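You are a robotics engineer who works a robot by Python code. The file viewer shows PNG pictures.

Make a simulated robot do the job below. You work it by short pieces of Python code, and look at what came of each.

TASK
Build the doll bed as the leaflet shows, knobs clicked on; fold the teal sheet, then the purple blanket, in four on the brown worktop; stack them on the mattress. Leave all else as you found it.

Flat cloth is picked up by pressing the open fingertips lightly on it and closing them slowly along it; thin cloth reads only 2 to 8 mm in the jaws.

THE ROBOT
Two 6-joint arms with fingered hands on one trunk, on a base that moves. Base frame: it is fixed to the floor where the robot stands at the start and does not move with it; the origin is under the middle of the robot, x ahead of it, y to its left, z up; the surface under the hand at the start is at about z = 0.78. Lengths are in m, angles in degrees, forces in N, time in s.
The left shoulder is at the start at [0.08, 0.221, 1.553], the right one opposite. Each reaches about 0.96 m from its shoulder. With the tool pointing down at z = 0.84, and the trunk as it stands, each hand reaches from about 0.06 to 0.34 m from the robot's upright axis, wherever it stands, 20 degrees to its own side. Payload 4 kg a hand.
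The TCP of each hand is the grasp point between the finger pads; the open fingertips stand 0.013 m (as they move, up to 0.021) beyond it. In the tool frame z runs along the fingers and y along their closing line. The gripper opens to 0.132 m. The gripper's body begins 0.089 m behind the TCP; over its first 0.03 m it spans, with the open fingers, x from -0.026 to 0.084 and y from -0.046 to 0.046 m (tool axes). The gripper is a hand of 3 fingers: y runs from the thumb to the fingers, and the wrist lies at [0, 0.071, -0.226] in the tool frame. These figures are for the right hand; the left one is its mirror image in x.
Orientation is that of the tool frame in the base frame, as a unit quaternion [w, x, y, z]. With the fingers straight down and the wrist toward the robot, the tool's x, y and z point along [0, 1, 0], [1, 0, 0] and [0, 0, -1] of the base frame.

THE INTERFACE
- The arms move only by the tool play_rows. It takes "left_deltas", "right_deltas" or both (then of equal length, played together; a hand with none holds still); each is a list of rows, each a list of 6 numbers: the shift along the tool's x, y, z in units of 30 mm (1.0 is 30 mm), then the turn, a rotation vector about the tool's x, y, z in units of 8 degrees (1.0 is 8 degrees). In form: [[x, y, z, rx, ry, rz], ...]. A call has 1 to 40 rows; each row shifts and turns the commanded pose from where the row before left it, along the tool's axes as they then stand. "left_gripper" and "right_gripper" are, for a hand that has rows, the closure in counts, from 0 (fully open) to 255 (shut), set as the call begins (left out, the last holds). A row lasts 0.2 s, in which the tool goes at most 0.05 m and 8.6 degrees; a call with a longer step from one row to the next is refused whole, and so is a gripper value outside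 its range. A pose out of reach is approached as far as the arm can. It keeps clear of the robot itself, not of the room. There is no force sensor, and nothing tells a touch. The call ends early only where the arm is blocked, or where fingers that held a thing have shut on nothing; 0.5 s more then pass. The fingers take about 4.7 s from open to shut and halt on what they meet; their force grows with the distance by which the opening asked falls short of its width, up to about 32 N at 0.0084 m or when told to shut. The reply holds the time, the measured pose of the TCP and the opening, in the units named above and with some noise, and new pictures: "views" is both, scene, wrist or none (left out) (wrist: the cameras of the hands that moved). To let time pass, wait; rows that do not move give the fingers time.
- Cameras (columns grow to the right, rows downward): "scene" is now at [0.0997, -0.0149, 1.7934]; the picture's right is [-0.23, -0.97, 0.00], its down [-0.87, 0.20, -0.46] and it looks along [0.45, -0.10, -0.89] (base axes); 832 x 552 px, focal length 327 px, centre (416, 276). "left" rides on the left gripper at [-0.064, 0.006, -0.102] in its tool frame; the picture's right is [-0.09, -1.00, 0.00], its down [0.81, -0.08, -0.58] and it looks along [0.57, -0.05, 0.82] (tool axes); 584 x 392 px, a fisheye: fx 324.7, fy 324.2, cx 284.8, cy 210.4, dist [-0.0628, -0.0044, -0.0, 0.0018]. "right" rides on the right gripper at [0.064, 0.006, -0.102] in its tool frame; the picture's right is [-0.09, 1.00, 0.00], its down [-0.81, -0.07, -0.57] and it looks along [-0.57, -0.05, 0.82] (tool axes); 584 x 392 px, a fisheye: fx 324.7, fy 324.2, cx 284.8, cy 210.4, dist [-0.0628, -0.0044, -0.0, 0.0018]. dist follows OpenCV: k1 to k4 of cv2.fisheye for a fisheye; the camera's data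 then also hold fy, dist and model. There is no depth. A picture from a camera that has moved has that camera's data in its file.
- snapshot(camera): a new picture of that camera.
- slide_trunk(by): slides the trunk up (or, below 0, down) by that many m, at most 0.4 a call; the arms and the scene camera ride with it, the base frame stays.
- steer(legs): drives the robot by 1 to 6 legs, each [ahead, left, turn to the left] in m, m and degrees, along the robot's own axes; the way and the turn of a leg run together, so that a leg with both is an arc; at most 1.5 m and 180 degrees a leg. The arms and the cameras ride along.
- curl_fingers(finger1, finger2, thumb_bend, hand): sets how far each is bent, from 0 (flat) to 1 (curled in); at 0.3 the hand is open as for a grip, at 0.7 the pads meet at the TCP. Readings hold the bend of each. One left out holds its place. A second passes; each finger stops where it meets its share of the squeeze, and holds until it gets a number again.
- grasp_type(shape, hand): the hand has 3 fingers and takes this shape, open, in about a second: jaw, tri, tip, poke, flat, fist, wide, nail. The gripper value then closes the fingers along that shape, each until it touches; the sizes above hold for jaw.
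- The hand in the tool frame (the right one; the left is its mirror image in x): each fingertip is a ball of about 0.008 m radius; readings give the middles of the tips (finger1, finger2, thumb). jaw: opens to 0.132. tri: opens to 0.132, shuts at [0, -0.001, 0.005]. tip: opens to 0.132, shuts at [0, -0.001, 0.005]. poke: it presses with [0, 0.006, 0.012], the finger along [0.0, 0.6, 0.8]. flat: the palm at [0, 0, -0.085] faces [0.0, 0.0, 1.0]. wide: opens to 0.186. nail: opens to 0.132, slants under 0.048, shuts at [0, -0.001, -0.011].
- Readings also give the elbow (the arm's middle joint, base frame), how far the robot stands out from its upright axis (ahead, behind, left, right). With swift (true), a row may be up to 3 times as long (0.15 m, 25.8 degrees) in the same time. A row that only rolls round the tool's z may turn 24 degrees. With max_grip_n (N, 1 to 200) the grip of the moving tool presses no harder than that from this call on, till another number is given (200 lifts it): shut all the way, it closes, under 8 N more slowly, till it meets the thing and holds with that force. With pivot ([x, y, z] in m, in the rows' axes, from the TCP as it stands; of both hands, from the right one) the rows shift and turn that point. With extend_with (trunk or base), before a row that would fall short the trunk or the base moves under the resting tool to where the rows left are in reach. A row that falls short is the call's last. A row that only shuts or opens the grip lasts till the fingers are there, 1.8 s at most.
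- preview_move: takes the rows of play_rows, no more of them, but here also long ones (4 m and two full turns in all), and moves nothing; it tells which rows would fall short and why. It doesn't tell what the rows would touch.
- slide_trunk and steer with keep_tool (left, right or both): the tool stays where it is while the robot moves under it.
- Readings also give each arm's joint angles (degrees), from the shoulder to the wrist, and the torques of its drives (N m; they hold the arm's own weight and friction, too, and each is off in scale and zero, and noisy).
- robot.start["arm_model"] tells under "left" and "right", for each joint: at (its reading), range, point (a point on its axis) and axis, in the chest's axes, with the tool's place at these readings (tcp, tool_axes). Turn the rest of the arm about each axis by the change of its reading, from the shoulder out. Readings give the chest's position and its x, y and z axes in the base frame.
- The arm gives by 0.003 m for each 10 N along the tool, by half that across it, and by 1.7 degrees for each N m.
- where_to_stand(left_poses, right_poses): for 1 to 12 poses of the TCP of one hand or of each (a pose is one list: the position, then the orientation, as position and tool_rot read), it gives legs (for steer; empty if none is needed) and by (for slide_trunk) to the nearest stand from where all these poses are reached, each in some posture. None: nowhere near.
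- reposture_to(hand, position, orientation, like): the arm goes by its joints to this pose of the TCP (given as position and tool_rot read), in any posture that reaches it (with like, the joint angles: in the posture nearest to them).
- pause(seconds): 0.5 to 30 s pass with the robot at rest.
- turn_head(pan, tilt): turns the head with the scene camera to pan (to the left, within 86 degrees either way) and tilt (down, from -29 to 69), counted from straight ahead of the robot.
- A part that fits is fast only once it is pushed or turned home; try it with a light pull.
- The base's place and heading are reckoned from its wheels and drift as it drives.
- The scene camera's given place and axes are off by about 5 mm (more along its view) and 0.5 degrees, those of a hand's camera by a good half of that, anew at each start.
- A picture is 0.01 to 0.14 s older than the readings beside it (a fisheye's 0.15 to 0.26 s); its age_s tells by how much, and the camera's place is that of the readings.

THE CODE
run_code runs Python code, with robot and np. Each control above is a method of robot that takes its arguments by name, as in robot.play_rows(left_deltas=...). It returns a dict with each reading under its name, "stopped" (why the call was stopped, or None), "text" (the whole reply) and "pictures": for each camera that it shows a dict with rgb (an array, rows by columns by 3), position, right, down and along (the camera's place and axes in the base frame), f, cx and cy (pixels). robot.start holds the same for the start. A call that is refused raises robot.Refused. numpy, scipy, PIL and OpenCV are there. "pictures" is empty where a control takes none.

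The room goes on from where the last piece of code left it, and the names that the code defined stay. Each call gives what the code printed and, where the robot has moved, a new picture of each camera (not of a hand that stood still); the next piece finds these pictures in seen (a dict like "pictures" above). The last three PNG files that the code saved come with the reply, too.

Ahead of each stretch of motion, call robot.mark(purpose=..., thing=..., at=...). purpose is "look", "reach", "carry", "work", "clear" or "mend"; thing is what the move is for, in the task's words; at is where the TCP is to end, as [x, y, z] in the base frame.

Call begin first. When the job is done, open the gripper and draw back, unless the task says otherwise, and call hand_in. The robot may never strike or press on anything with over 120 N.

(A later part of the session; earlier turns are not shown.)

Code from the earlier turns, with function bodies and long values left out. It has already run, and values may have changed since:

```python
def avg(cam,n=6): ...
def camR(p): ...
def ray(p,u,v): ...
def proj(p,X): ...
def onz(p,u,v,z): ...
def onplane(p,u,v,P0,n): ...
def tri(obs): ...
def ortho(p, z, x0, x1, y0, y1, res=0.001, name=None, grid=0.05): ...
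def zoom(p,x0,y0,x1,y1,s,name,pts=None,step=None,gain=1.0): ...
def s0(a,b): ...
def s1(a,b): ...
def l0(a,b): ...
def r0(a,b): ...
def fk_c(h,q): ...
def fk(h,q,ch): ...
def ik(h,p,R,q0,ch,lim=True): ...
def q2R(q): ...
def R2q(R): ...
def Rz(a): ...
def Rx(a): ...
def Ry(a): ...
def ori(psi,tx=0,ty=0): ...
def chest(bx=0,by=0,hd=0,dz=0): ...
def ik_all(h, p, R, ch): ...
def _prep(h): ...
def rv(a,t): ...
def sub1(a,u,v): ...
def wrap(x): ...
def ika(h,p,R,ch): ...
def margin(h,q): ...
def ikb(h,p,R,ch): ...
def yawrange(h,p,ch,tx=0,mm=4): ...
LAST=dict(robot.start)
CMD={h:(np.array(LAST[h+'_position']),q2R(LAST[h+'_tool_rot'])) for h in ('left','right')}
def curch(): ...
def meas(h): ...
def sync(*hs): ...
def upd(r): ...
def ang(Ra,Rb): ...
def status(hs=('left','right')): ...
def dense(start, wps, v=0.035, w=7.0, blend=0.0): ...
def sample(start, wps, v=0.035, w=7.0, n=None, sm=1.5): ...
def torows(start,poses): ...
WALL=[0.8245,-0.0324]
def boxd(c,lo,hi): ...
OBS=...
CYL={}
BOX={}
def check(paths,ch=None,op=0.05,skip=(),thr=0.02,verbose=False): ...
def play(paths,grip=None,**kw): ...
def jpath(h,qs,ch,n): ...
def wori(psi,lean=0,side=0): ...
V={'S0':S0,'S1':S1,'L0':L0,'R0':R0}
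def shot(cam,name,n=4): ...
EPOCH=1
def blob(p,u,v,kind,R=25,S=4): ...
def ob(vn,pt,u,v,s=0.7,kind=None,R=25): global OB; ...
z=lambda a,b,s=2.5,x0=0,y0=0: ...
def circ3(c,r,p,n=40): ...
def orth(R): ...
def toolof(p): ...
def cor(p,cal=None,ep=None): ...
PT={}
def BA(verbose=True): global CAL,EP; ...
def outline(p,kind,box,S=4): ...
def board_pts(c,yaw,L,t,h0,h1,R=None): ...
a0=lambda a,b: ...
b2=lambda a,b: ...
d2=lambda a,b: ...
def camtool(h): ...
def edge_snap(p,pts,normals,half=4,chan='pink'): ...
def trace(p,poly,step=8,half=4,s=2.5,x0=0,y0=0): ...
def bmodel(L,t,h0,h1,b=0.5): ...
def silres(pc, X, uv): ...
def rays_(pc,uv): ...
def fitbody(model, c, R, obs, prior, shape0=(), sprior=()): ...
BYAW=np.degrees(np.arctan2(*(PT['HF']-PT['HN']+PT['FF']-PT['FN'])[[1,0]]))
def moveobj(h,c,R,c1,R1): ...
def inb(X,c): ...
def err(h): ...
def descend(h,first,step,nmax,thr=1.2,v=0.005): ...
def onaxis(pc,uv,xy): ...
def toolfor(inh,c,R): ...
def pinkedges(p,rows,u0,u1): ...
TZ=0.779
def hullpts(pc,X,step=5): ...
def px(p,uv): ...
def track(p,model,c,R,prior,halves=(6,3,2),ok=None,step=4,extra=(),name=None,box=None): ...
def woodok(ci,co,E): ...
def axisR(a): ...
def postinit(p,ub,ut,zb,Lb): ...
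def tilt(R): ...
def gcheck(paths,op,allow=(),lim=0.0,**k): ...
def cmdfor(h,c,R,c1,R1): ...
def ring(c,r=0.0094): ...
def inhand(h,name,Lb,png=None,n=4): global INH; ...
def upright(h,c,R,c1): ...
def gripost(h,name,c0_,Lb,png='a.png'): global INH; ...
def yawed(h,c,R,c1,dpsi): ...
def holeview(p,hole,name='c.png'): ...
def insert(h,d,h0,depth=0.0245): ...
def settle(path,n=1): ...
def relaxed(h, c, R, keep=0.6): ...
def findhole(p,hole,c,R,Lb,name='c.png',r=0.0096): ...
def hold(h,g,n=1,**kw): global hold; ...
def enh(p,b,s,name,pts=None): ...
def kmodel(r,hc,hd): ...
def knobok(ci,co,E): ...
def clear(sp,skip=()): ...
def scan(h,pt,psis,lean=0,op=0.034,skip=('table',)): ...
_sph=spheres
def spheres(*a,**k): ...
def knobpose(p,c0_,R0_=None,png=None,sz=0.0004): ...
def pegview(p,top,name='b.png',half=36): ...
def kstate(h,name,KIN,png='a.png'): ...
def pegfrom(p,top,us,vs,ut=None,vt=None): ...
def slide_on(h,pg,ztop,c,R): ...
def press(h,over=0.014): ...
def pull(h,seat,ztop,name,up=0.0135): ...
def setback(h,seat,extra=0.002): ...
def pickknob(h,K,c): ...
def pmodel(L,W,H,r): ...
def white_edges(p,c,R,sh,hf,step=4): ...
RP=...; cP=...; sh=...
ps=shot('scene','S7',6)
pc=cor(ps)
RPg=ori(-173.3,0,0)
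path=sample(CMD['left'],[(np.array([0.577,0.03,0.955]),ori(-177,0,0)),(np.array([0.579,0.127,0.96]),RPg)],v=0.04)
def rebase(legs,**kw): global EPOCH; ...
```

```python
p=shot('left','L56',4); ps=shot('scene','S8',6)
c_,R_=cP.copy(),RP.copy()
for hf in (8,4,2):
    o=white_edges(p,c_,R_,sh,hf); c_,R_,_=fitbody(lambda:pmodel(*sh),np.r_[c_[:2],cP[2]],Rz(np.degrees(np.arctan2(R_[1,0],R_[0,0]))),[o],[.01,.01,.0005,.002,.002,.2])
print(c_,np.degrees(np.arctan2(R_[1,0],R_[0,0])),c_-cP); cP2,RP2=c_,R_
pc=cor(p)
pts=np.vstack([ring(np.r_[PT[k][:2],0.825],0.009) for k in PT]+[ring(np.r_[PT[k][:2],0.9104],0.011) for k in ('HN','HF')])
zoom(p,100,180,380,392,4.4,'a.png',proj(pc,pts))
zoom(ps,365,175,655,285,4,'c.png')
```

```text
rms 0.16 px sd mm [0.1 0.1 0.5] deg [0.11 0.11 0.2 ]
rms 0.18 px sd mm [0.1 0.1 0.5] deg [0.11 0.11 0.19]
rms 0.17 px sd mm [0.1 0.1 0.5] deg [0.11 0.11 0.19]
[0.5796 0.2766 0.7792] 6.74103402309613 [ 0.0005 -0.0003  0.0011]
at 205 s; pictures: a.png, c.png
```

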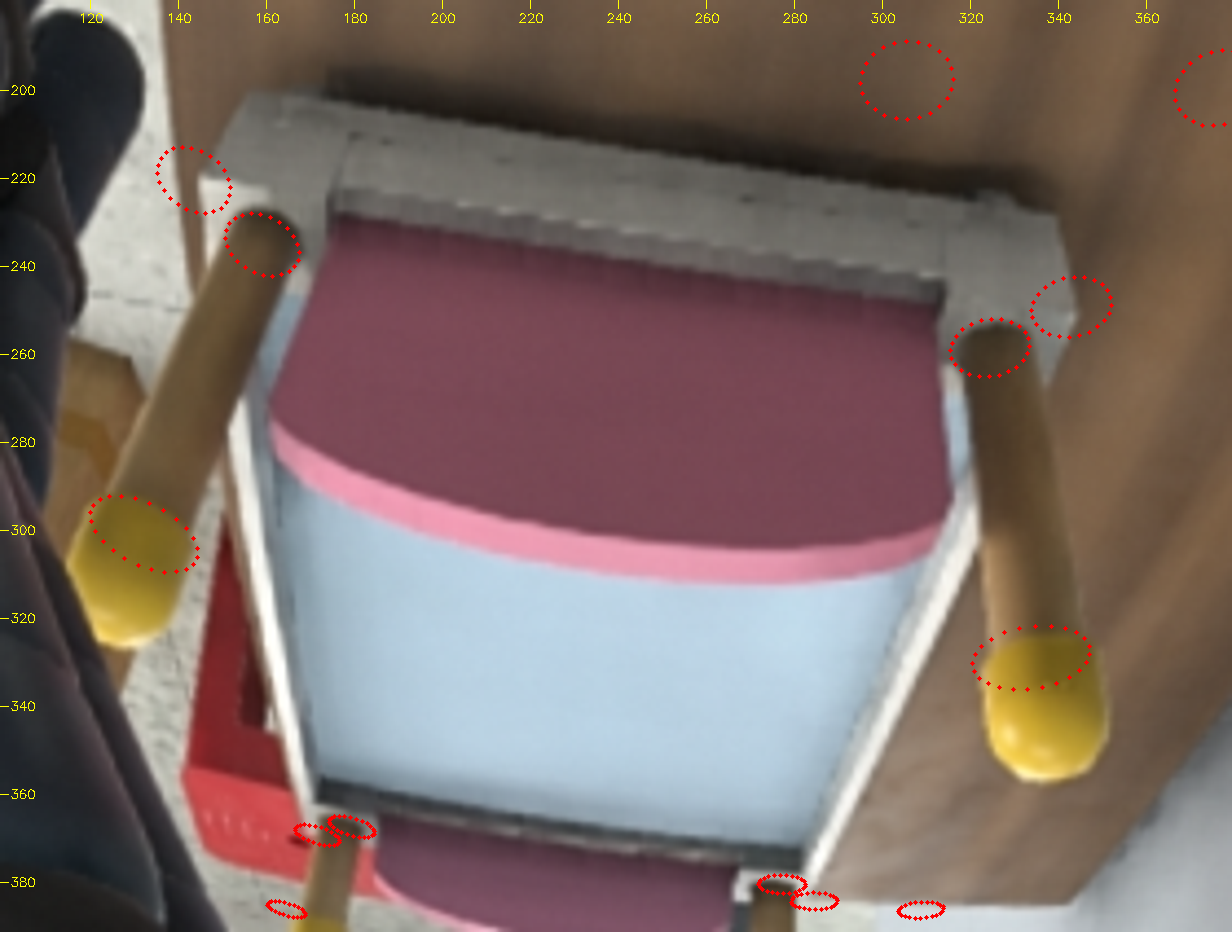

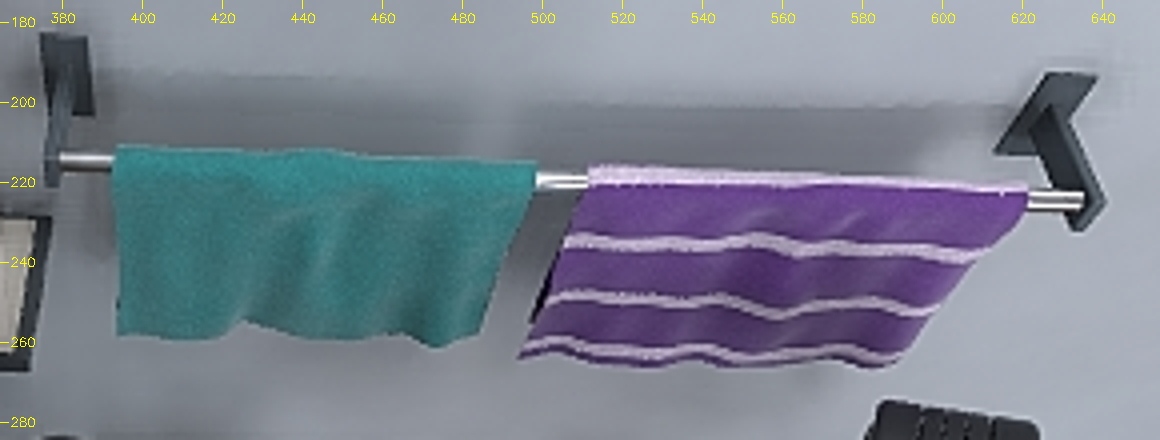

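```python
e=err('left')[0]/1000
gP=np.r_[cP2[:2],TZ+0.0205]-RPg@np.array([0,0,0.005])-np.r_[e[:2],0]*0.7
path=sample(CMD['left'],[(gP+[0,0,0.03],RPg),(gP,RPg,0.02)],v=0.04)
gcheck({'left':path},op=0.115,allow=('pillow',),lim=0.003)
play({'left':path},grip={'left':30}); print(err('left'),LAST['left_opening'])
hold('left',76,4); print(err('left'),LAST['left_opening'],LAST['left_fingertips'])
p=shot('left','L57',3)
c_,R_=cP2.copy(),RP2.copy()
for hf in (8,4,2):
    o=white_edges(p,c_,R_,sh,hf); c_,R_,_=fitbody(lambda:pmodel(*sh),cP2,RP2,[o],[.004,.004,.0005,.02,.02,.1])
print(c_,np.degrees(np.arctan2(R_[1,0],R_[0,0])),tilt(R_)); cP3,RP3=c_,R_
zoom(p,100,80,480,300,3,'a.png',np.vstack([proj(cor(p),pmodel(*sh)@R_.T+c_),o[1]]))
```

```text
left 7 rows; joint margin ((16.5), 0, array([ -18.,   -7.,    0.,  116.,  -16.,  -73., -156.])) max step 6 | near: {'table': (0.012, 'tip', 6), 'pillow': (-0.001, 'tip', 6)}
hand-hand (0.297, 2, 'arm', 'arm')
(array([ 0.5,  0. , -1.1]), array([ 0.34,  0.13, -0.28])) 0.1159
(array([ 0.4,  0.1, -1.1]), array([ 0.34,  0.14, -0.28])) 0.0857 [[-0.0114, 0.0509, 0.0065], [0.012, 0.0505, 0.0046], [0.0006, -0.0501, 0.0043]]
rms 1.68 px sd mm [0.2 0.4 0.4] deg [2.24 0.86 0.81]
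rms 0.56 px sd mm [0.2 0.3 0.3] deg [0.9  0.53 0.47]
rms 0.34 px sd mm [0.2 0.3 0.3] deg [0.96 0.55 0.48]
[0.5842 0.2759 0.7792] 7.117316222724273 [-0.32 -0.06]
at 209 s; pictures: scene, left, a.png
```

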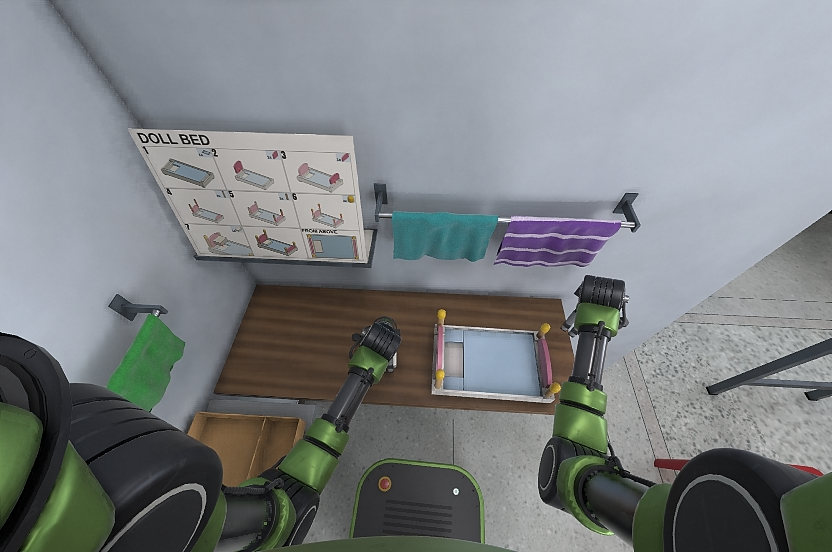

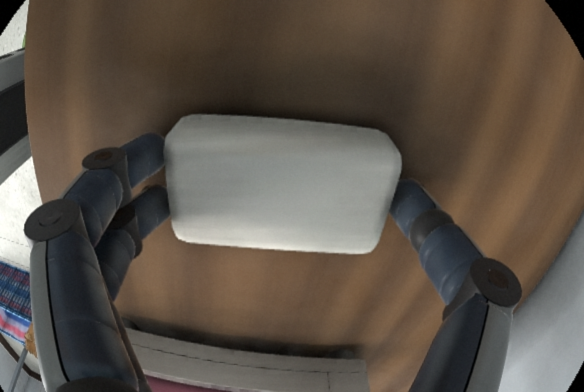

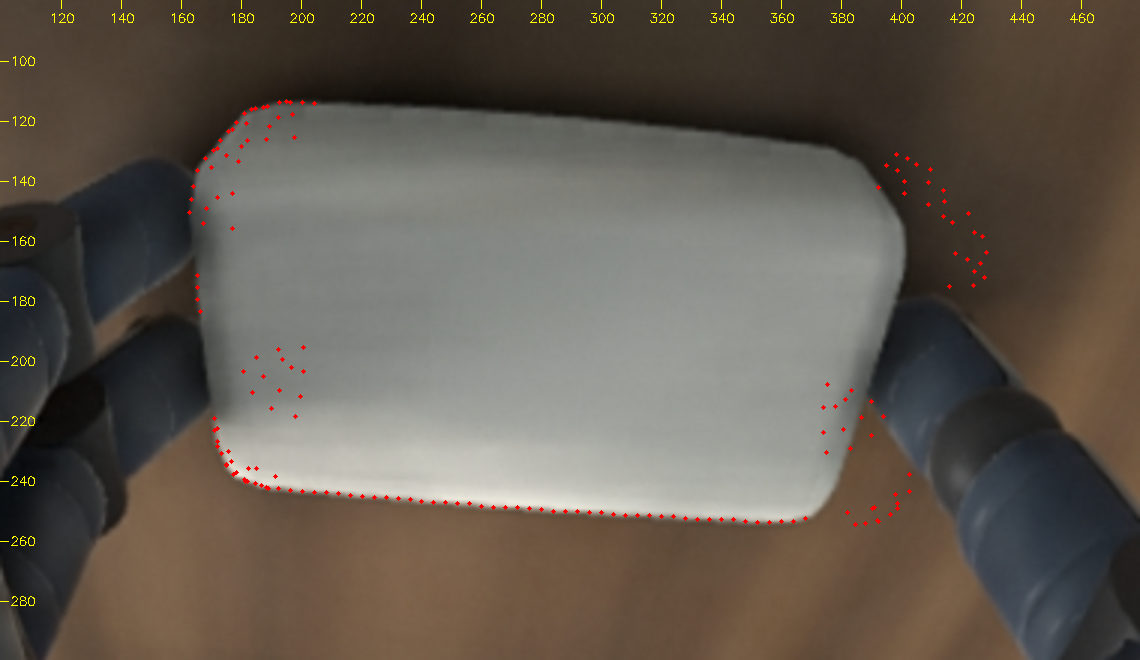

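```python
BOX.pop('pillow',None)
P,Q=CMD['left']; t,Qm=camtool('left')
PIN=Qm.T@(np.r_[cP3[:2]-RP3[:2,0]*0.005,cP3[2]]-t); print(PIN)
REC=np.array([0.5717,0.0857,0.8046]); RR=ori(-180+BYAW-0.3,0,0)
gR=REC-RR@PIN
path=settle(sample(CMD['left'],[(P+[0,0,0.03],Q,0.025),(np.array([0.575,0.22,0.945]),Q),(np.array([0.571,0.15,0.955]),RR),(np.array([0.571,0.085,0.95]),RR),(gR+[0,-0.003,0.085],RR),(gR+[0,0,0.022],RR,0.025)],v=0.04),2)
gcheck({'left':path},op=0.087,lim=0.003)
robot.mark(purpose='carry',thing='pillow into the recess',at=[float(x) for x in gR])
play({'left':path}); print(err('left'),LAST['left_opening'])
p=shot('left','L58',3); pc=cor(p)
rc=np.array([[sx*0.051,sy*0.027,0] for sx in (-1,1) for sy in (-1,0,1)])@Rz(BYAW).T+[REC[0],REC[1],0.815]
t,Qm=camtool('left')
zoom(p,100,40,480,300,3,'a.png',np.vstack([proj(pc,rc),proj(pc,(pmodel(0.087,*sh[1:])@np.array([[0,-1,0],[-1,0,0],[0,0,-1]]).T+PIN)@Qm.T+t)]))
```

```text
[0.0013 0.0004 0.0242]
left 15 rows; joint margin ((23.2), 1, array([ -18.,   -8.,    0.,   98.,  -19.,  -55., -149.])) max step 6 | near: {'post1': (0.013, 'knuckle', 12), 'post4': (0.018, 'tip', 7), 'hb': (0.012, 'fing', 14), 'bed': (0.016, 'tip', 12)}
hand-hand (0.133, 9, 'wrist', 'arm')
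(array([ 0.3, -0.4, -2.2]), array([ 0.46,  0.11, -0.22])) 0.0871
at 213 s; pictures: scene, left, a.png
```

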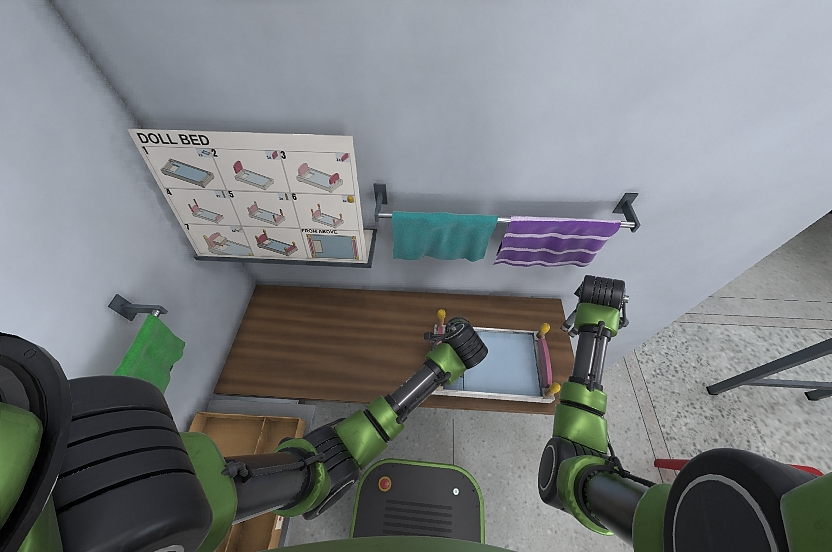

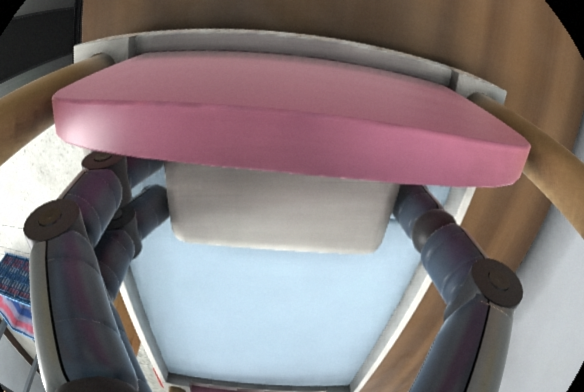

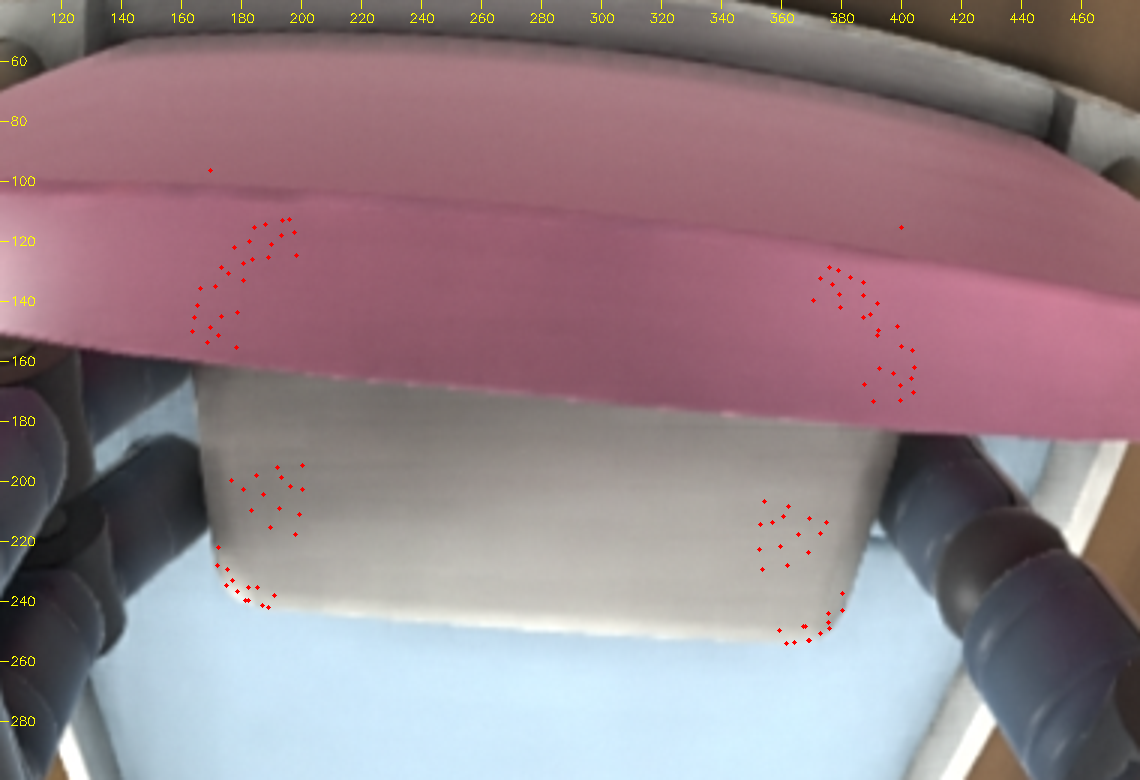

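```python
sm_=onz(pc,393,218.7,0.8145); print(sm_, (Rz(-BYAW)@(sm_-REC))[:2], (Rz(-BYAW)@(t+Qm@PIN-REC)))
l=Rz(-BYAW)@(sm_-REC); lp=Rz(-BYAW)@(t+Qm@PIN-REC)
dy=(l[1]+0.027)-lp[1]; print(dy)
assert abs(dy)<0.003
P,Q=CMD['left']
play({'left':sample(CMD['left'],[(P+[-lp[0],dy,-0.006],Q,0.008),(P+[-lp[0],dy,-lp[2]-0.0005],Q,0.006)],sm=1)}); print(err('left'),camtool('left')[0])
p=shot('left','L59',3); zoom(p,100,40,480,300,3,'a.png')
```

```text
[0.6351 0.058  0.8145] [ 0.0624 -0.0298] [ 0.0002 -0.0002  0.0197]
-0.002558245566970789
(array([ 0.1, -0.2, -2.2]), array([ 0.46,  0.11, -0.23])) [0.572  0.0843 0.8284]
at 214 s; pictures: scene, left, a.png
```

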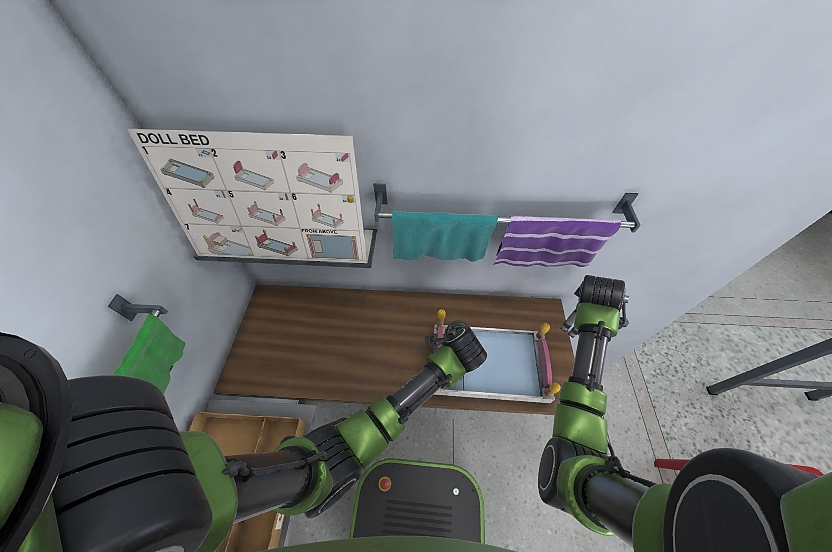

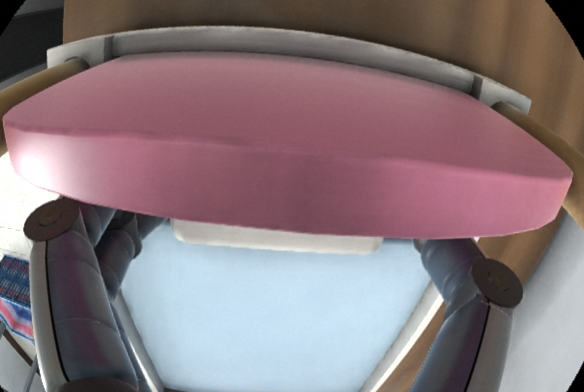

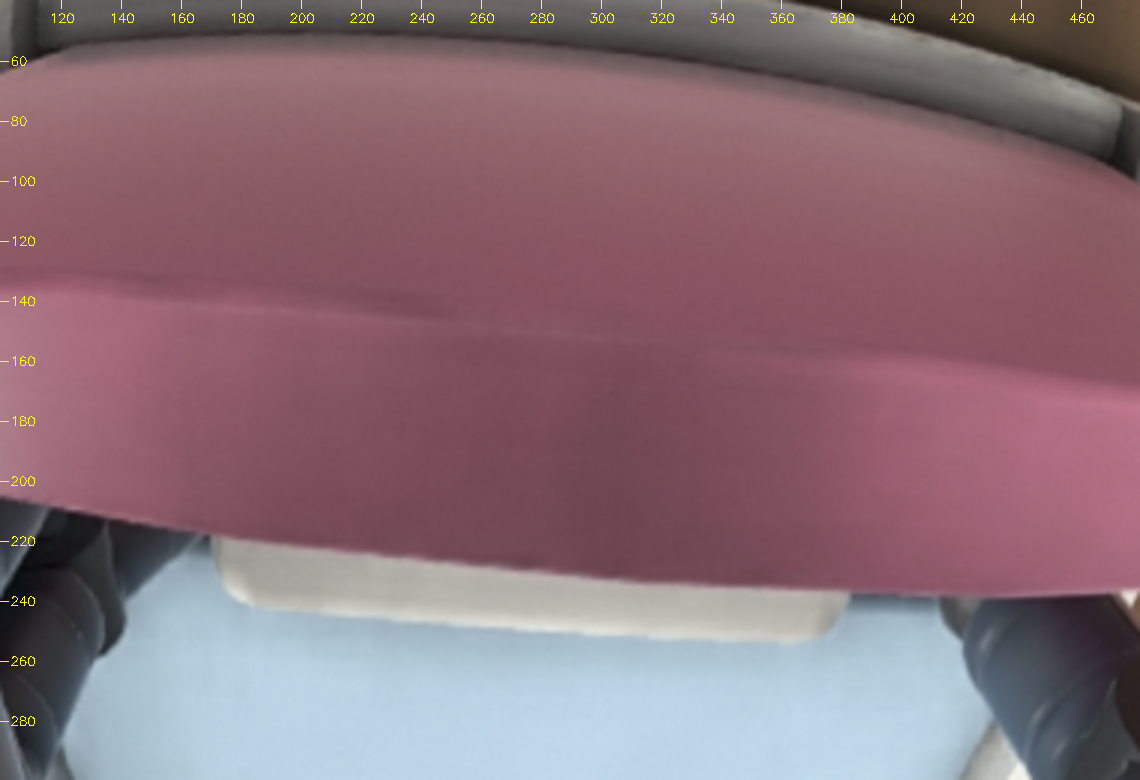

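```python
A={'railL':((48,163),(60,161)),'tealL':((101,165),(114,163)),'tealR':((517,181),(536,180)),'purL':((567,183),(588,182)),'purR':((999,201),(1028,199)),'railR':((1055,203),(1083,201)),'tealBL':((145,339),(118,335)),'tealBR':((500,335),(479,333)),'purBL':((541,360),(517,358)),'purBR':((912,365),(893,360)),'plateL_tl':((37,40),(40,33)),'plateR_tr':((1076,77),(1097,73))}
RL_={}
for k,(a,b) in A.items():
    X,r_=tri([(cor(V['S7']),*z(*a,4,300,170)),(cor(V['S8']),*z(*b,4,365,175))]); RL_[k]=X; print(k,X,'wall dist %.3f'%(0.8165-0.033*X[1]-X[0]),r_)
enh(V['S8'],(480,205,540,275),14,'a.png'); enh(V['S7'],(410,200,470,270),14,'b.png')
```

```text
railL [0.7248 0.2829 1.2137] wall dist 0.082 [array([ 0., -0.]), array([-0.,  0.])]
tealL [0.726  0.2538 1.2137] wall dist 0.082 [array([ 0., -0.]), array([-0.,  0.])]
tealR [0.7378 0.0273 1.21  ] wall dist 0.078 [array([ 0., -0.]), array([-0.,  0.])]
purL [0.7369 0.0003 1.2118] wall dist 0.080 [array([ 0., -0.]), array([-0.,  0.])]
purR [ 0.7453 -0.2304  1.2113] wall dist 0.079 [array([ 0. , -0.3]), array([-0. ,  0.3])]
railR [ 0.75   -0.2617  1.2079] wall dist 0.075 [array([ 0. , -0.3]), array([-0. ,  0.3])]
tealBL [0.7235 0.2597 1.0648] wall dist 0.084 [array([ 0. , -0.2]), array([-0. ,  0.2])]
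tealBR [0.7407 0.0342 1.072 ] wall dist 0.075 [array([-0.,  0.]), array([ 0., -0.])]
purBL [0.7372 0.0073 1.0537] wall dist 0.079 [array([-0.,  0.]), array([ 0., -0.])]
purBR [ 0.7545 -0.2281  1.0555] wall dist 0.070 [array([ 0. , -0.4]), array([-0. ,  0.4])]
plateL_tl [0.7984 0.3035 1.2369] wall dist 0.008 [array([-0. , -0.4]), array([-0. ,  0.4])]
plateR_tr [ 0.8216 -0.275   1.2341] wall dist 0.004 [array([ 0. , -0.3]), array([-0.1,  0.3])]
at 214 s; pictures: a.png, b.png
```

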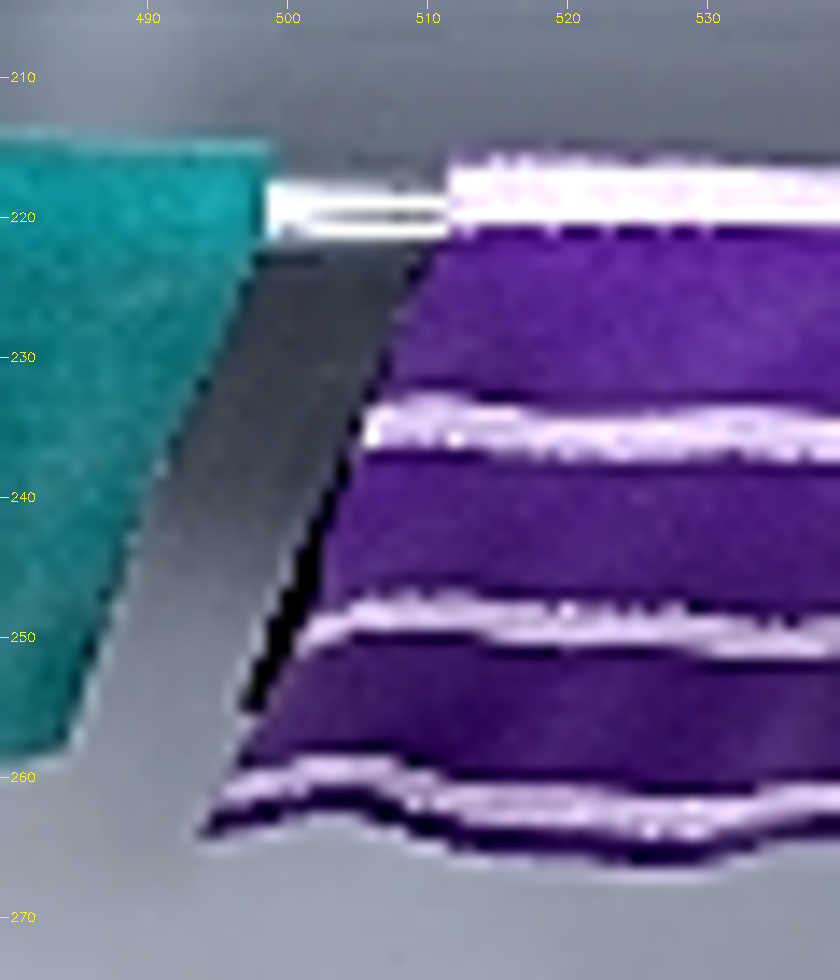

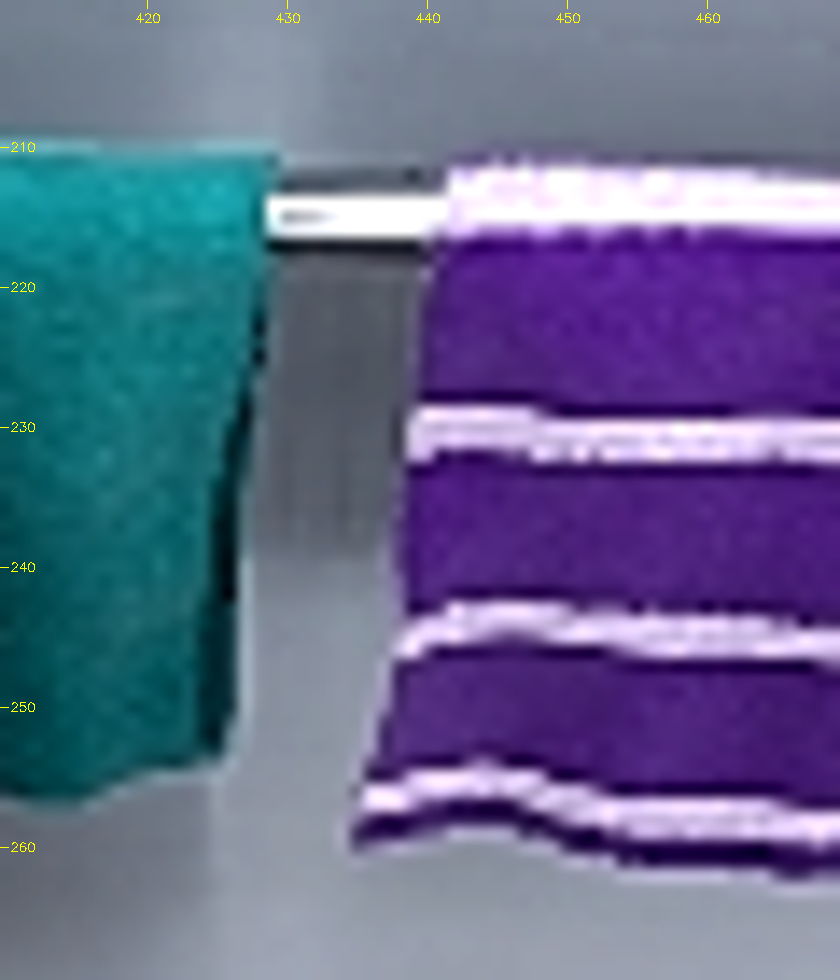

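```python
am=robot.start['arm_model']
for h in am: print(h,[ (j['range']) for j in (am[h]['joints'] if 'joints' in am[h] else [])] or am[h])
ch=curch()
for h,pt in (('left',[0.55,0.40,0.79]),('right',[0.60,0.30,0.79])):
    for psi in range(-180,180,30):
        o,d=ika(h,np.array(pt),ori(psi),ch); print(h,psi,[(np.round(q).astype(int).tolist(),round(margin(h,q))) for q in o])
```

```text
left {'at': [1.15, 39.82, 0.0, 32.46, -0.8, -112.12, -1.18], 'range': [[-107.0, 107.0], [-66.0, 124.0], [0.0, 0.0], [2.0, 147.0], [-164.0, 164.0], [-115.0, 115.0], [-172.0, 172.0]], 'point': [[0.0743, 0.2209, 0.104], [0.0747, 0.2209, 0.0004], [0.147, 0.2224, -0.0858], [0.3448, 0.2263, -0.2624], [0.4377, 0.2282, -0.3316], [0.6595, 0.2326, -0.4016], [0.6148, 0.2326, -0.4555]], 'axis': [[-0.0034, 0.0001, 1.0], [0.0201, -0.9998, 0.0001], [0.0, 0.0, 0.0], [0.0201, -0.9998, 0.0001], [-0.9534, -0.0191, 0.3012], [0.0159, -0.9998, -0.0132], [0.6382, 0.0, 0.7699]], 'slides': [False, False, False, False, False, False, False], 'tcp': [0.5901, 0.2326, -0.6276], 'tool_axes': [[0.0001, 1.0, 0.0], [1.0, -0.0001, 0.0059], [0.0059, 0.0, -1.0]]}
right {'at': [3.75, 30.62, 0.0, 44.7, -2.66, -115.09, -4.04], 'range': [[-107.0, 107.0], [-66.0, 124.0], [0.0, 0.0], [2.0, 147.0], [-164.0, 164.0], [-115.0, 115.0], [-172.0, 172.0]], 'point': [[0.0743, -0.2207, 0.104], [0.0747, -0.2207, 0.0004], [0.1322, -0.2245, -0.0962], [0.2989, -0.2354, -0.3022], [0.3952, -0.2417, -0.3663], [0.6199, -0.2564, -0.4245], [0.5752, -0.2564, -0.4784]], 'axis': [[0.0034, -0.0001, -1.0], [-0.0654, -0.9979, -0.0002], [0.0, 0.0, 0.0], [-0.0654, -0.9979, -0.0002], [0.9661, -0.0633, -0.2501], [-0.0537, -0.9975, 0.0449], [-0.6382, -0.0002, -0.7699]], 'slides': [False, False, False, False, False, False, False], 'tcp': [0.5505, -0.2564, -0.6505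], 'tool_axes': [[-0.0005, 1.0, 0.0001], [1.0, 0.0005, 0.006], [0.006, 0.0001, -1.0]]}
left -180 [([7, -13, 0, 95, -174, 42, -10], -10), ([7, -13, 0, 95, 6, -42, 170], 2)]
left -150 [([0, -12, 0, 94, 155, 49, 42], 9), ([0, -12, 0, 94, -25, -49, -138], 34)]
left -120 [([-5, -8, 0, 91, 141, 69, 75], 23), ([-5, -8, 0, 91, -39, -69, -105], 46)]
left -90 [([-6, -3, 0, 85, 140, 88, 99], 24), ([-6, -3, 0, 85, -40, -88, -81], 27)]
left -60 [([-4, 3, 0, 79, 147, 105, 122], 10), ([-4, 3, 0, 79, -33, -105, -58], 10)]
left -30 [([0, 7, 0, 74, 159, 116, 147], -1), ([0, 7, 0, 74, -21, -116, -33], -1)]
left 0 [([4, 9, 0, 72, 177, 121, 175], -13), ([4, 9, 0, 72, -3, -121, -5], -6)]
left 30 [([9, 8, 0, 73, -165, 118, -157], -3), ([9, 8, 0, 73, 15, -118, 23], -3)]
left 60 [([14, 4, 0, 77, -150, 109, -131], 6), ([14, 4, 0, 77, 30, -109, 49], 6)]
left 90 [([16, -1, 0, 83, -142, 94, -107], 21), ([16, -1, 0, 83, 38, -94, 73], 21)]
left 120 [([17, -6, 0, 89, -140, 76, -84], 24), ([17, -6, 0, 89, 40, -76, 96], 39)]
left 150 [([13, -11, 0, 93, -148, 56, -55], 16), ([13, -11, 0, 93, 32, -56, 125], 47)]
right -180 [([-48, 23, 0, 52, 143, 52, 66], 21), ([-48, 23, 0, 52, -38, -52, -114], 50)]
right -150 [([-45, 19, 0, 58, 165, 39, 23], -1), ([-45, 19, 0, 58, -15, -39, -157], 15)]
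right -120 [([-40, 19, 0, 57, -160, 40, -30], 4), ([-40, 19, 0, 57, 20, -40, 150], 22)]
right -90 [([-37, 24, 0, 50, -141, 54, -71], 23), ([-37, 24, 0, 50, 39, -54, 109], 48)]
right -60 [([-36, 33, 0, 35, -137, 70, -101], 27), ([-36, 33, 0, 35, 43, -70, 79], 33)]
right -30 []
right 0 []
right 30 []
right 60 []
right 90 []
right 120 []
right 150 [([-50, 31, 0, 38, 137, 68, 97], 27), ([-50, 31, 0, 38, -43, -68, -83], 36)]
at 214 s; pictures: none, as the robot has not moved
```

```python
import time
from scipy.optimize import minimize
WR=0.056
def spharr(h,p,R,q,ch,op):
    sp=_sph(h,p,R,q,ch,op); return np.array([s[0] for s in sp]),np.array([s[1] for s in sp]),sp
def envc(C,r):
    u=C[:,0]-(WALL[0]+WALL[1]*C[:,1]); d=[-u-r]; U=np.c_[u,C[:,1],C[:,2]]
    for k,(lo,hi) in OBS.items():
        if k in ENVSKIP: continue
        d.append(np.linalg.norm(np.maximum(np.maximum(np.array(lo)-U,U-np.array(hi)),0),axis=1)-r)
    for k,(x,y,zt,rr) in CYL.items():
        d.append(np.hypot(np.maximum(np.hypot(C[:,0]-x,C[:,1]-y)-rr,0),np.maximum(C[:,2]-zt,0))-r)
    d.append(np.linalg.norm(np.maximum(np.maximum(np.array([0.49,0.118,0.7])-C,C-np.array([0.65,0.136,0.896])),0),axis=1)-r)
    return np.min(d)
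ENVSKIP=('teal',)
def pair(pL,RL,pR,RR,ch,op=0.04,sgn=(-1,-1)):
    o={}
    for h,p,R,s in (('left',pL,RL,sgn[0]),('right',pR,RR,sgn[1])):
        qs,d=ika(h,p,R,ch)
        if not qs: return -50-(d-0.72)*500,-0.05,-0.05
        q=min(qs,key=lambda q:q[5]).copy()
        if s<0 and q[6]>90: q[6]-=360
        if s>0 and q[6]<-90: q[6]+=360
        o[h]=(min(margin(h,q),(q[3]-10)),)+spharr(h,p,R,q,ch,op)
    A,B=o['left'],o['right']
    hh=(np.linalg.norm(A[1][:,None]-B[1][None],axis=2)-A[2][:,None]-B[2][None]).min()
    return min(A[0],B[0]),hh,min(envc(A[1],A[2]),envc(B[1],B[2]))
def search(pL,pR,psiL,psiR,ch,sgn=(-1,-1),w=(1,1)):
    # psiL/psiR: (best, lo, hi)
    def f(x,show=False):
        m,hh,en=pair(pL,ori(*x[:3]),pR,ori(*x[3:]),ch,sgn=sgn)
        c=((x[0]-psiL)/25)**2+((x[3]-psiR)/25)**2+(x[1]**2+x[4]**2)/36*w[0]+(x[2]**2+x[5]**2)/100*w[1]
        pen=max(0,6-m)**2/4+(max(0,0.015-hh)*500)**2+(max(0,0.01-en)*500)**2
        if show: return round(c,1),round(pen,1),np.round(x).astype(int).tolist(),round(m),round(hh,3),round(en,3)
        return c+pen
    s=minimize(f,np.array([psiL,0,0,psiR-15,0,0.]),method='Nelder-Mead',options=dict(maxfev=350,initial_simplex=np.array([psiL,0,0,psiR-15,0,0.])+np.vstack([np.zeros(6),np.diag([-15,5,10,-15,5,-10])])))
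    return f(s.x,True)
t0=time.time()
for (bx,by,H) in ((0.12,0.15,0),(0.15,0.15,30),(0.15,0.1,45),(0.17,0.05,60)):
    ch=chest(bx,by,H,-0.12)
    for y in (0.43,0.24,0.61):
        pL=np.array([0.49,y,0.79]); pR=np.array([0.605,y,0.79])
        print((bx,by,H),y,'nat',search(pL,pR,-85,-100,ch),'outer',search(pL,pR,100,-100,ch,(1,-1)))
print(time.time()-t0)
```

```text
(0.12, 0.15, 0) 0.43 nat (np.float64(4.9), np.float64(0.0), [-107, 0, 12, -136, -5, -1], 6, np.float64(0.015), np.float64(0.052)) outer (np.float64(2.3), np.float64(0.0), [113, 1, -1, -135, 1, 1], 6, np.float64(0.015), np.float64(0.073))
(0.12, 0.15, 0) 0.24 nat (np.float64(15.9), np.float64(0.2), [-107, -12, 21, -150, 9, -2], 5, np.float64(0.015), np.float64(0.011)) outer (np.float64(4.9), np.float64(0.0), [118, 1, -2, -151, 0, 0], 6, np.float64(0.015), np.float64(0.022))
(0.12, 0.15, 0) 0.61 nat (np.float64(22.9), np.float64(3874.4), [-84, 0, -1, -68, 14, 40], -82, -0.05, -0.05) outer (np.float64(22.9), np.float64(3874.4), [101, 0, -1, -68, 14, 40], -82, -0.05, -0.05)
(0.15, 0.15, 30) 0.43 nat (np.float64(3.9), np.float64(0.0), [-100, -1, 11, -134, -1, -6], 6, np.float64(0.015), np.float64(0.049)) outer (np.float64(1.8), np.float64(0.0), [110, 1, -1, -131, 1, 0], 6, np.float64(0.015), np.float64(0.068))
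(0.15, 0.15, 30) 0.24 nat (np.float64(9.7), np.float64(0.1), [-124, -3, 15, -150, 4, -6], 6, np.float64(0.015), np.float64(0.01)) outer (np.float64(4.1), np.float64(0.0), [118, 1, -2, -147, 1, 1], 6, np.float64(0.015), np.float64(0.023))
(0.15, 0.15, 30) 0.61 nat (np.float64(3.6), np.float64(0.1), [-87, 0, 16, -117, 4, 2], 6, np.float64(0.015), np.float64(0.061)) outer (np.float64(1.2), np.float64(0.0), [100, 0, 1, -121, 4, -3], 6, np.float64(0.015), np.float64(0.051))
(0.15, 0.1, 45) 0.43 nat (np.float64(3.0), np.float64(0.0), [-103, -2, 8, -130, 1, -5], 6, np.float64(0.015), np.float64(0.054)) outer (np.float64(1.5), np.float64(0.0), [109, 1, -1, -128, 1, 0], 6, np.float64(0.015), np.float64(0.065))
(0.15, 0.1, 45) 0.24 nat (np.float64(8.2), np.float64(0.0), [-109, -2, 18, -147, 1, -5], 6, np.float64(0.015), np.float64(0.012)) outer (np.float64(3.5), np.float64(0.0), [115, 2, -1, -142, 1, 2], 6, np.float64(0.015), np.float64(0.025))
(0.15, 0.1, 45) 0.61 nat (np.float64(1.4), np.float64(0.0), [-98, 0, 7, -119, -1, -2], 6, np.float64(0.015), np.float64(0.039)) outer (np.float64(0.5), np.float64(0.0), [106, 0, 0, -116, 0, 1], 6, np.float64(0.015), np.float64(0.049))
(0.17, 0.05, 60) 0.43 nat (np.float64(2.6), np.float64(0.0), [-95, -3, 9, -127, -2, -3], 6, np.float64(0.015), np.float64(0.046)) outer (np.float64(1.1), np.float64(0.0), [108, 1, -1, -125, 1, 1], 6, np.float64(0.015), np.float64(0.062))
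(0.17, 0.05, 60) 0.24 nat (np.float64(7.4), np.float64(0.1), [-117, 3, 17, -138, -3, 4], 6, np.float64(0.015), np.float64(0.036)) outer (np.float64(2.8), np.float64(0.0), [115, 1, -1, -138, 1, 2], 6, np.float64(0.015), np.float64(0.028))
(0.17, 0.05, 60) 0.61 nat (np.float64(1.2), np.float64(0.0), [-97, 0, 6, -118, -1, -3], 6, np.float64(0.015), np.float64(0.035)) outer (np.float64(1.9), np.float64(0.0), [121, -2, -9, -115, 0, 1], 6, np.float64(0.031), np.float64(0.047))
11.640000104904175
at 214 s; pictures: none, as the robot has not moved
```

```python
def search(pL,pR,psiL,psiR,ch,sgn=(-1,-1),w=(1,1),x0=None,ln=(0,0),ws=15,op=0.04):
    def f(x,show=False):
        m,hh,en=pair(pL,ori(*x[:3]),pR,ori(*x[3:]),ch,op=op,sgn=sgn)
        c=((x[0]-psiL)/ws)**2+((x[3]-psiR)/ws)**2+((x[1]-ln[0])**2+(x[4]-ln[1])**2)/36*w[0]+(x[2]**2+x[5]**2)/100*w[1]
        pen=max(0,6-m)**2/4+(max(0,0.015-hh)*500)**2+(max(0,0.01-en)*500)**2
        if show: return round(float(c),1),round(float(pen),1),np.round(x).astype(int).tolist(),round(m),round(float(hh),3),round(float(en),3)
        return c+pen
    x0=np.array([psiL,ln[0],0,psiR,ln[1],0.]) if x0 is None else np.array(x0,float)
    s=minimize(f,x0,method='Nelder-Mead',options=dict(maxfev=400,initial_simplex=x0+np.vstack([np.zeros(6),np.diag([-15,5,10,15,5,-10])])))
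    return f(s.x,True)
for (bx,by,H) in ((0.15,0.2,0),(0.15,0.15,25),(0.15,0.1,45)):
    ch=chest(bx,by,H,-0.15)
    for y in (0.24,0.43,0.61):
        pL=np.array([0.49,y,0.79]); pR=np.array([0.605,y,0.79])
        print((bx,by,H),y,'Lout/Rnat',search(pL,pR,90,90,ch,(1,-1)),'out/out',search(pL,pR,90,-90,ch,(1,1)))
```

```text
(0.15, 0.2, 0) 0.24 Lout/Rnat (5.4, 0.0, [105, 7, -6, 113, -2, 2], 12, 0.015, 0.039) out/out (0.1, 0.0, [89, 0, -2, -91, 0, -2], 38, 0.015, 0.038)
(0.15, 0.2, 0) 0.43 Lout/Rnat (5.0, 0.1, [103, 4, -6, 110, -7, 1], 6, 0.015, 0.025) out/out (0.1, 0.0, [89, 0, -2, -91, 0, -2], 13, 0.015, 0.017)
(0.15, 0.2, 0) 0.61 Lout/Rnat (47.5, 0.3, [110, -5, 3, 159, -10, -46], 5, 0.021, 0.127) out/out (22.8, 0.3, [105, 8, -17, -89, 20, 23], 5, 0.015, 0.121)
(0.15, 0.15, 25) 0.24 Lout/Rnat (4.9, 0.1, [104, 5, -7, 111, -5, 1], 6, 0.015, 0.036) out/out (0.1, 0.0, [89, 0, -2, -91, 0, -2], 30, 0.015, 0.038)
(0.15, 0.15, 25) 0.43 Lout/Rnat (4.8, 0.0, [104, 6, -4, 110, -6, 4], 10, 0.015, 0.018) out/out (0.1, 0.0, [89, 0, -2, -91, 0, -2], 11, 0.015, 0.017)
(0.15, 0.15, 25) 0.61 Lout/Rnat (23.8, 0.0, [100, 2, -5, 136, -14, -28], 6, 0.015, 0.103) out/out (1.6, 0.0, [96, -2, -5, -97, 6, 0], 6, 0.015, 0.03)
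(0.15, 0.1, 45) 0.24 Lout/Rnat (5.5, 0.1, [99, 6, -10, 114, -5, -1], 6, 0.015, 0.04) out/out (0.1, 0.0, [89, 0, -2, -91, 0, -2], 24, 0.015, 0.038)
(0.15, 0.1, 45) 0.43 Lout/Rnat (5.6, 0.2, [99, 7, -8, 115, -4, 1], 5, 0.015, 0.033) out/out (0.1, 0.0, [89, 0, -2, -91, 0, -2], 11, 0.015, 0.017)
(0.15, 0.1, 45) 0.61 Lout/Rnat (16.3, 0.0, [106, 2, -2, 123, -16, -17], 6, 0.015, 0.07) out/out (0.1, 0.0, [89, 0, -2, -91, 0, -2], 10, 0.015, 0.012)
at 214 s; pictures: none, as the robot has not moved
```

```python
OBS['shelf']=([-0.135,0.305,1.045],[0,0.78,1.095])
for (bx,by,H,dz) in ((0.12,0.25,0,-0.18),(0.12,0.25,15,-0.18),(0.12,0.30,15,-0.18),(0.12,0.25,30,-0.18)):
    ch=chest(bx,by,H,dz); print((bx,by,H,dz))
    print('  lay start',search(np.array([0.48,0.40,0.95]),np.array([0.665,0.40,0.95]),-90,-90,ch,x0=[-100,0,0,-140,0,0],w=(0.1,0.2),ws=20,op=0.005))
    print('  lay end  ',search(np.array([0.48,0.55,0.795]),np.array([0.665,0.55,0.795]),-90,-90,ch,x0=[-100,-10,0,-140,-10,0],w=(0.2,0.2),ws=20,ln=(-20,-20),op=0.03))
    print('  pinch    ',search(np.array([0.68,0.53,0.79]),np.array([0.68,0.42,0.79]),-180,180,ch,x0=[-165,0,0,180,0,0]))
    print('  end      ',search(np.array([0.47,0.53,0.80]),np.array([0.47,0.42,0.80]),-180,180,ch,x0=[-165,10,0,180,10,0],w=(0.2,0.5),ln=(20,20)))
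zoom(V['L56'],0,0,150,180,6,'a.png',gain=1.8); zoom(V['L55'],0,0,150,180,6,'b.png',gain=1.8)
```

```text
(0.12, 0.25, 0, -0.18)
  lay start (11.5, 182.9, [-106, -4, 18, -153, 1, -11], 4, 0.066, -0.017)
  lay end   (6.4, 0.1, [-88, -20, 16, -123, 0, 22], 5, 0.02, 0.059)
  pinch     (1.9, 0.0, [-162, 1, 3, 184, 0, -6], 6, 0.015, 0.01)
  end       (1.3, 0.0, [-171, 23, -5, 187, 21, -11], 6, 0.015, 0.177)
(0.12, 0.25, 15, -0.18)
  lay start (11.4, 182.4, [-101, -7, 22, -152, 1, -11], 5, 0.081, -0.017)
  lay end   (6.4, 0.0, [-83, -26, 1, -135, -10, 15], 6, 0.015, 0.01)
  pinch     (1.5, 0.0, [-165, 1, 3, 183, 0, -5], 6, 0.015, 0.01)
  end       (1.1, 0.0, [-170, 18, -3, 189, 23, -7], 6, 0.017, 0.161)
(0.12, 0.3, 15, -0.18)
  lay start (15.7, 182.3, [-108, -2, 23, -164, -3, -11], 5, 0.062, -0.017)
  lay end   (8.4, 0.0, [-91, -13, 14, -140, -5, 14], 6, 0.015, 0.02)
  pinch     (0.7, 0.0, [-170, 1, 2, 183, 0, -4], 6, 0.015, 0.01)
  end       (0.2, 0.0, [-178, 21, 0, 183, 20, -4], 6, 0.015, 0.172)
(0.12, 0.25, 30, -0.18)
  lay start (11.8, 182.6, [-113, 1, 7, -154, 0, -11], 5, 0.043, -0.017)
  lay end   (7.4, 0.0, [-95, -18, 17, -137, -9, 14], 6, 0.048, 0.01)
  pinch     (1.4, 0.0, [-165, 1, 3, 184, 0, -5], 6, 0.015, 0.01)
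  end       (2.1, 0.0, [-167, 9, -3, 191, 23, -3], 6, 0.015, 0.135)
at 214 s; pictures: a.png, b.png
```

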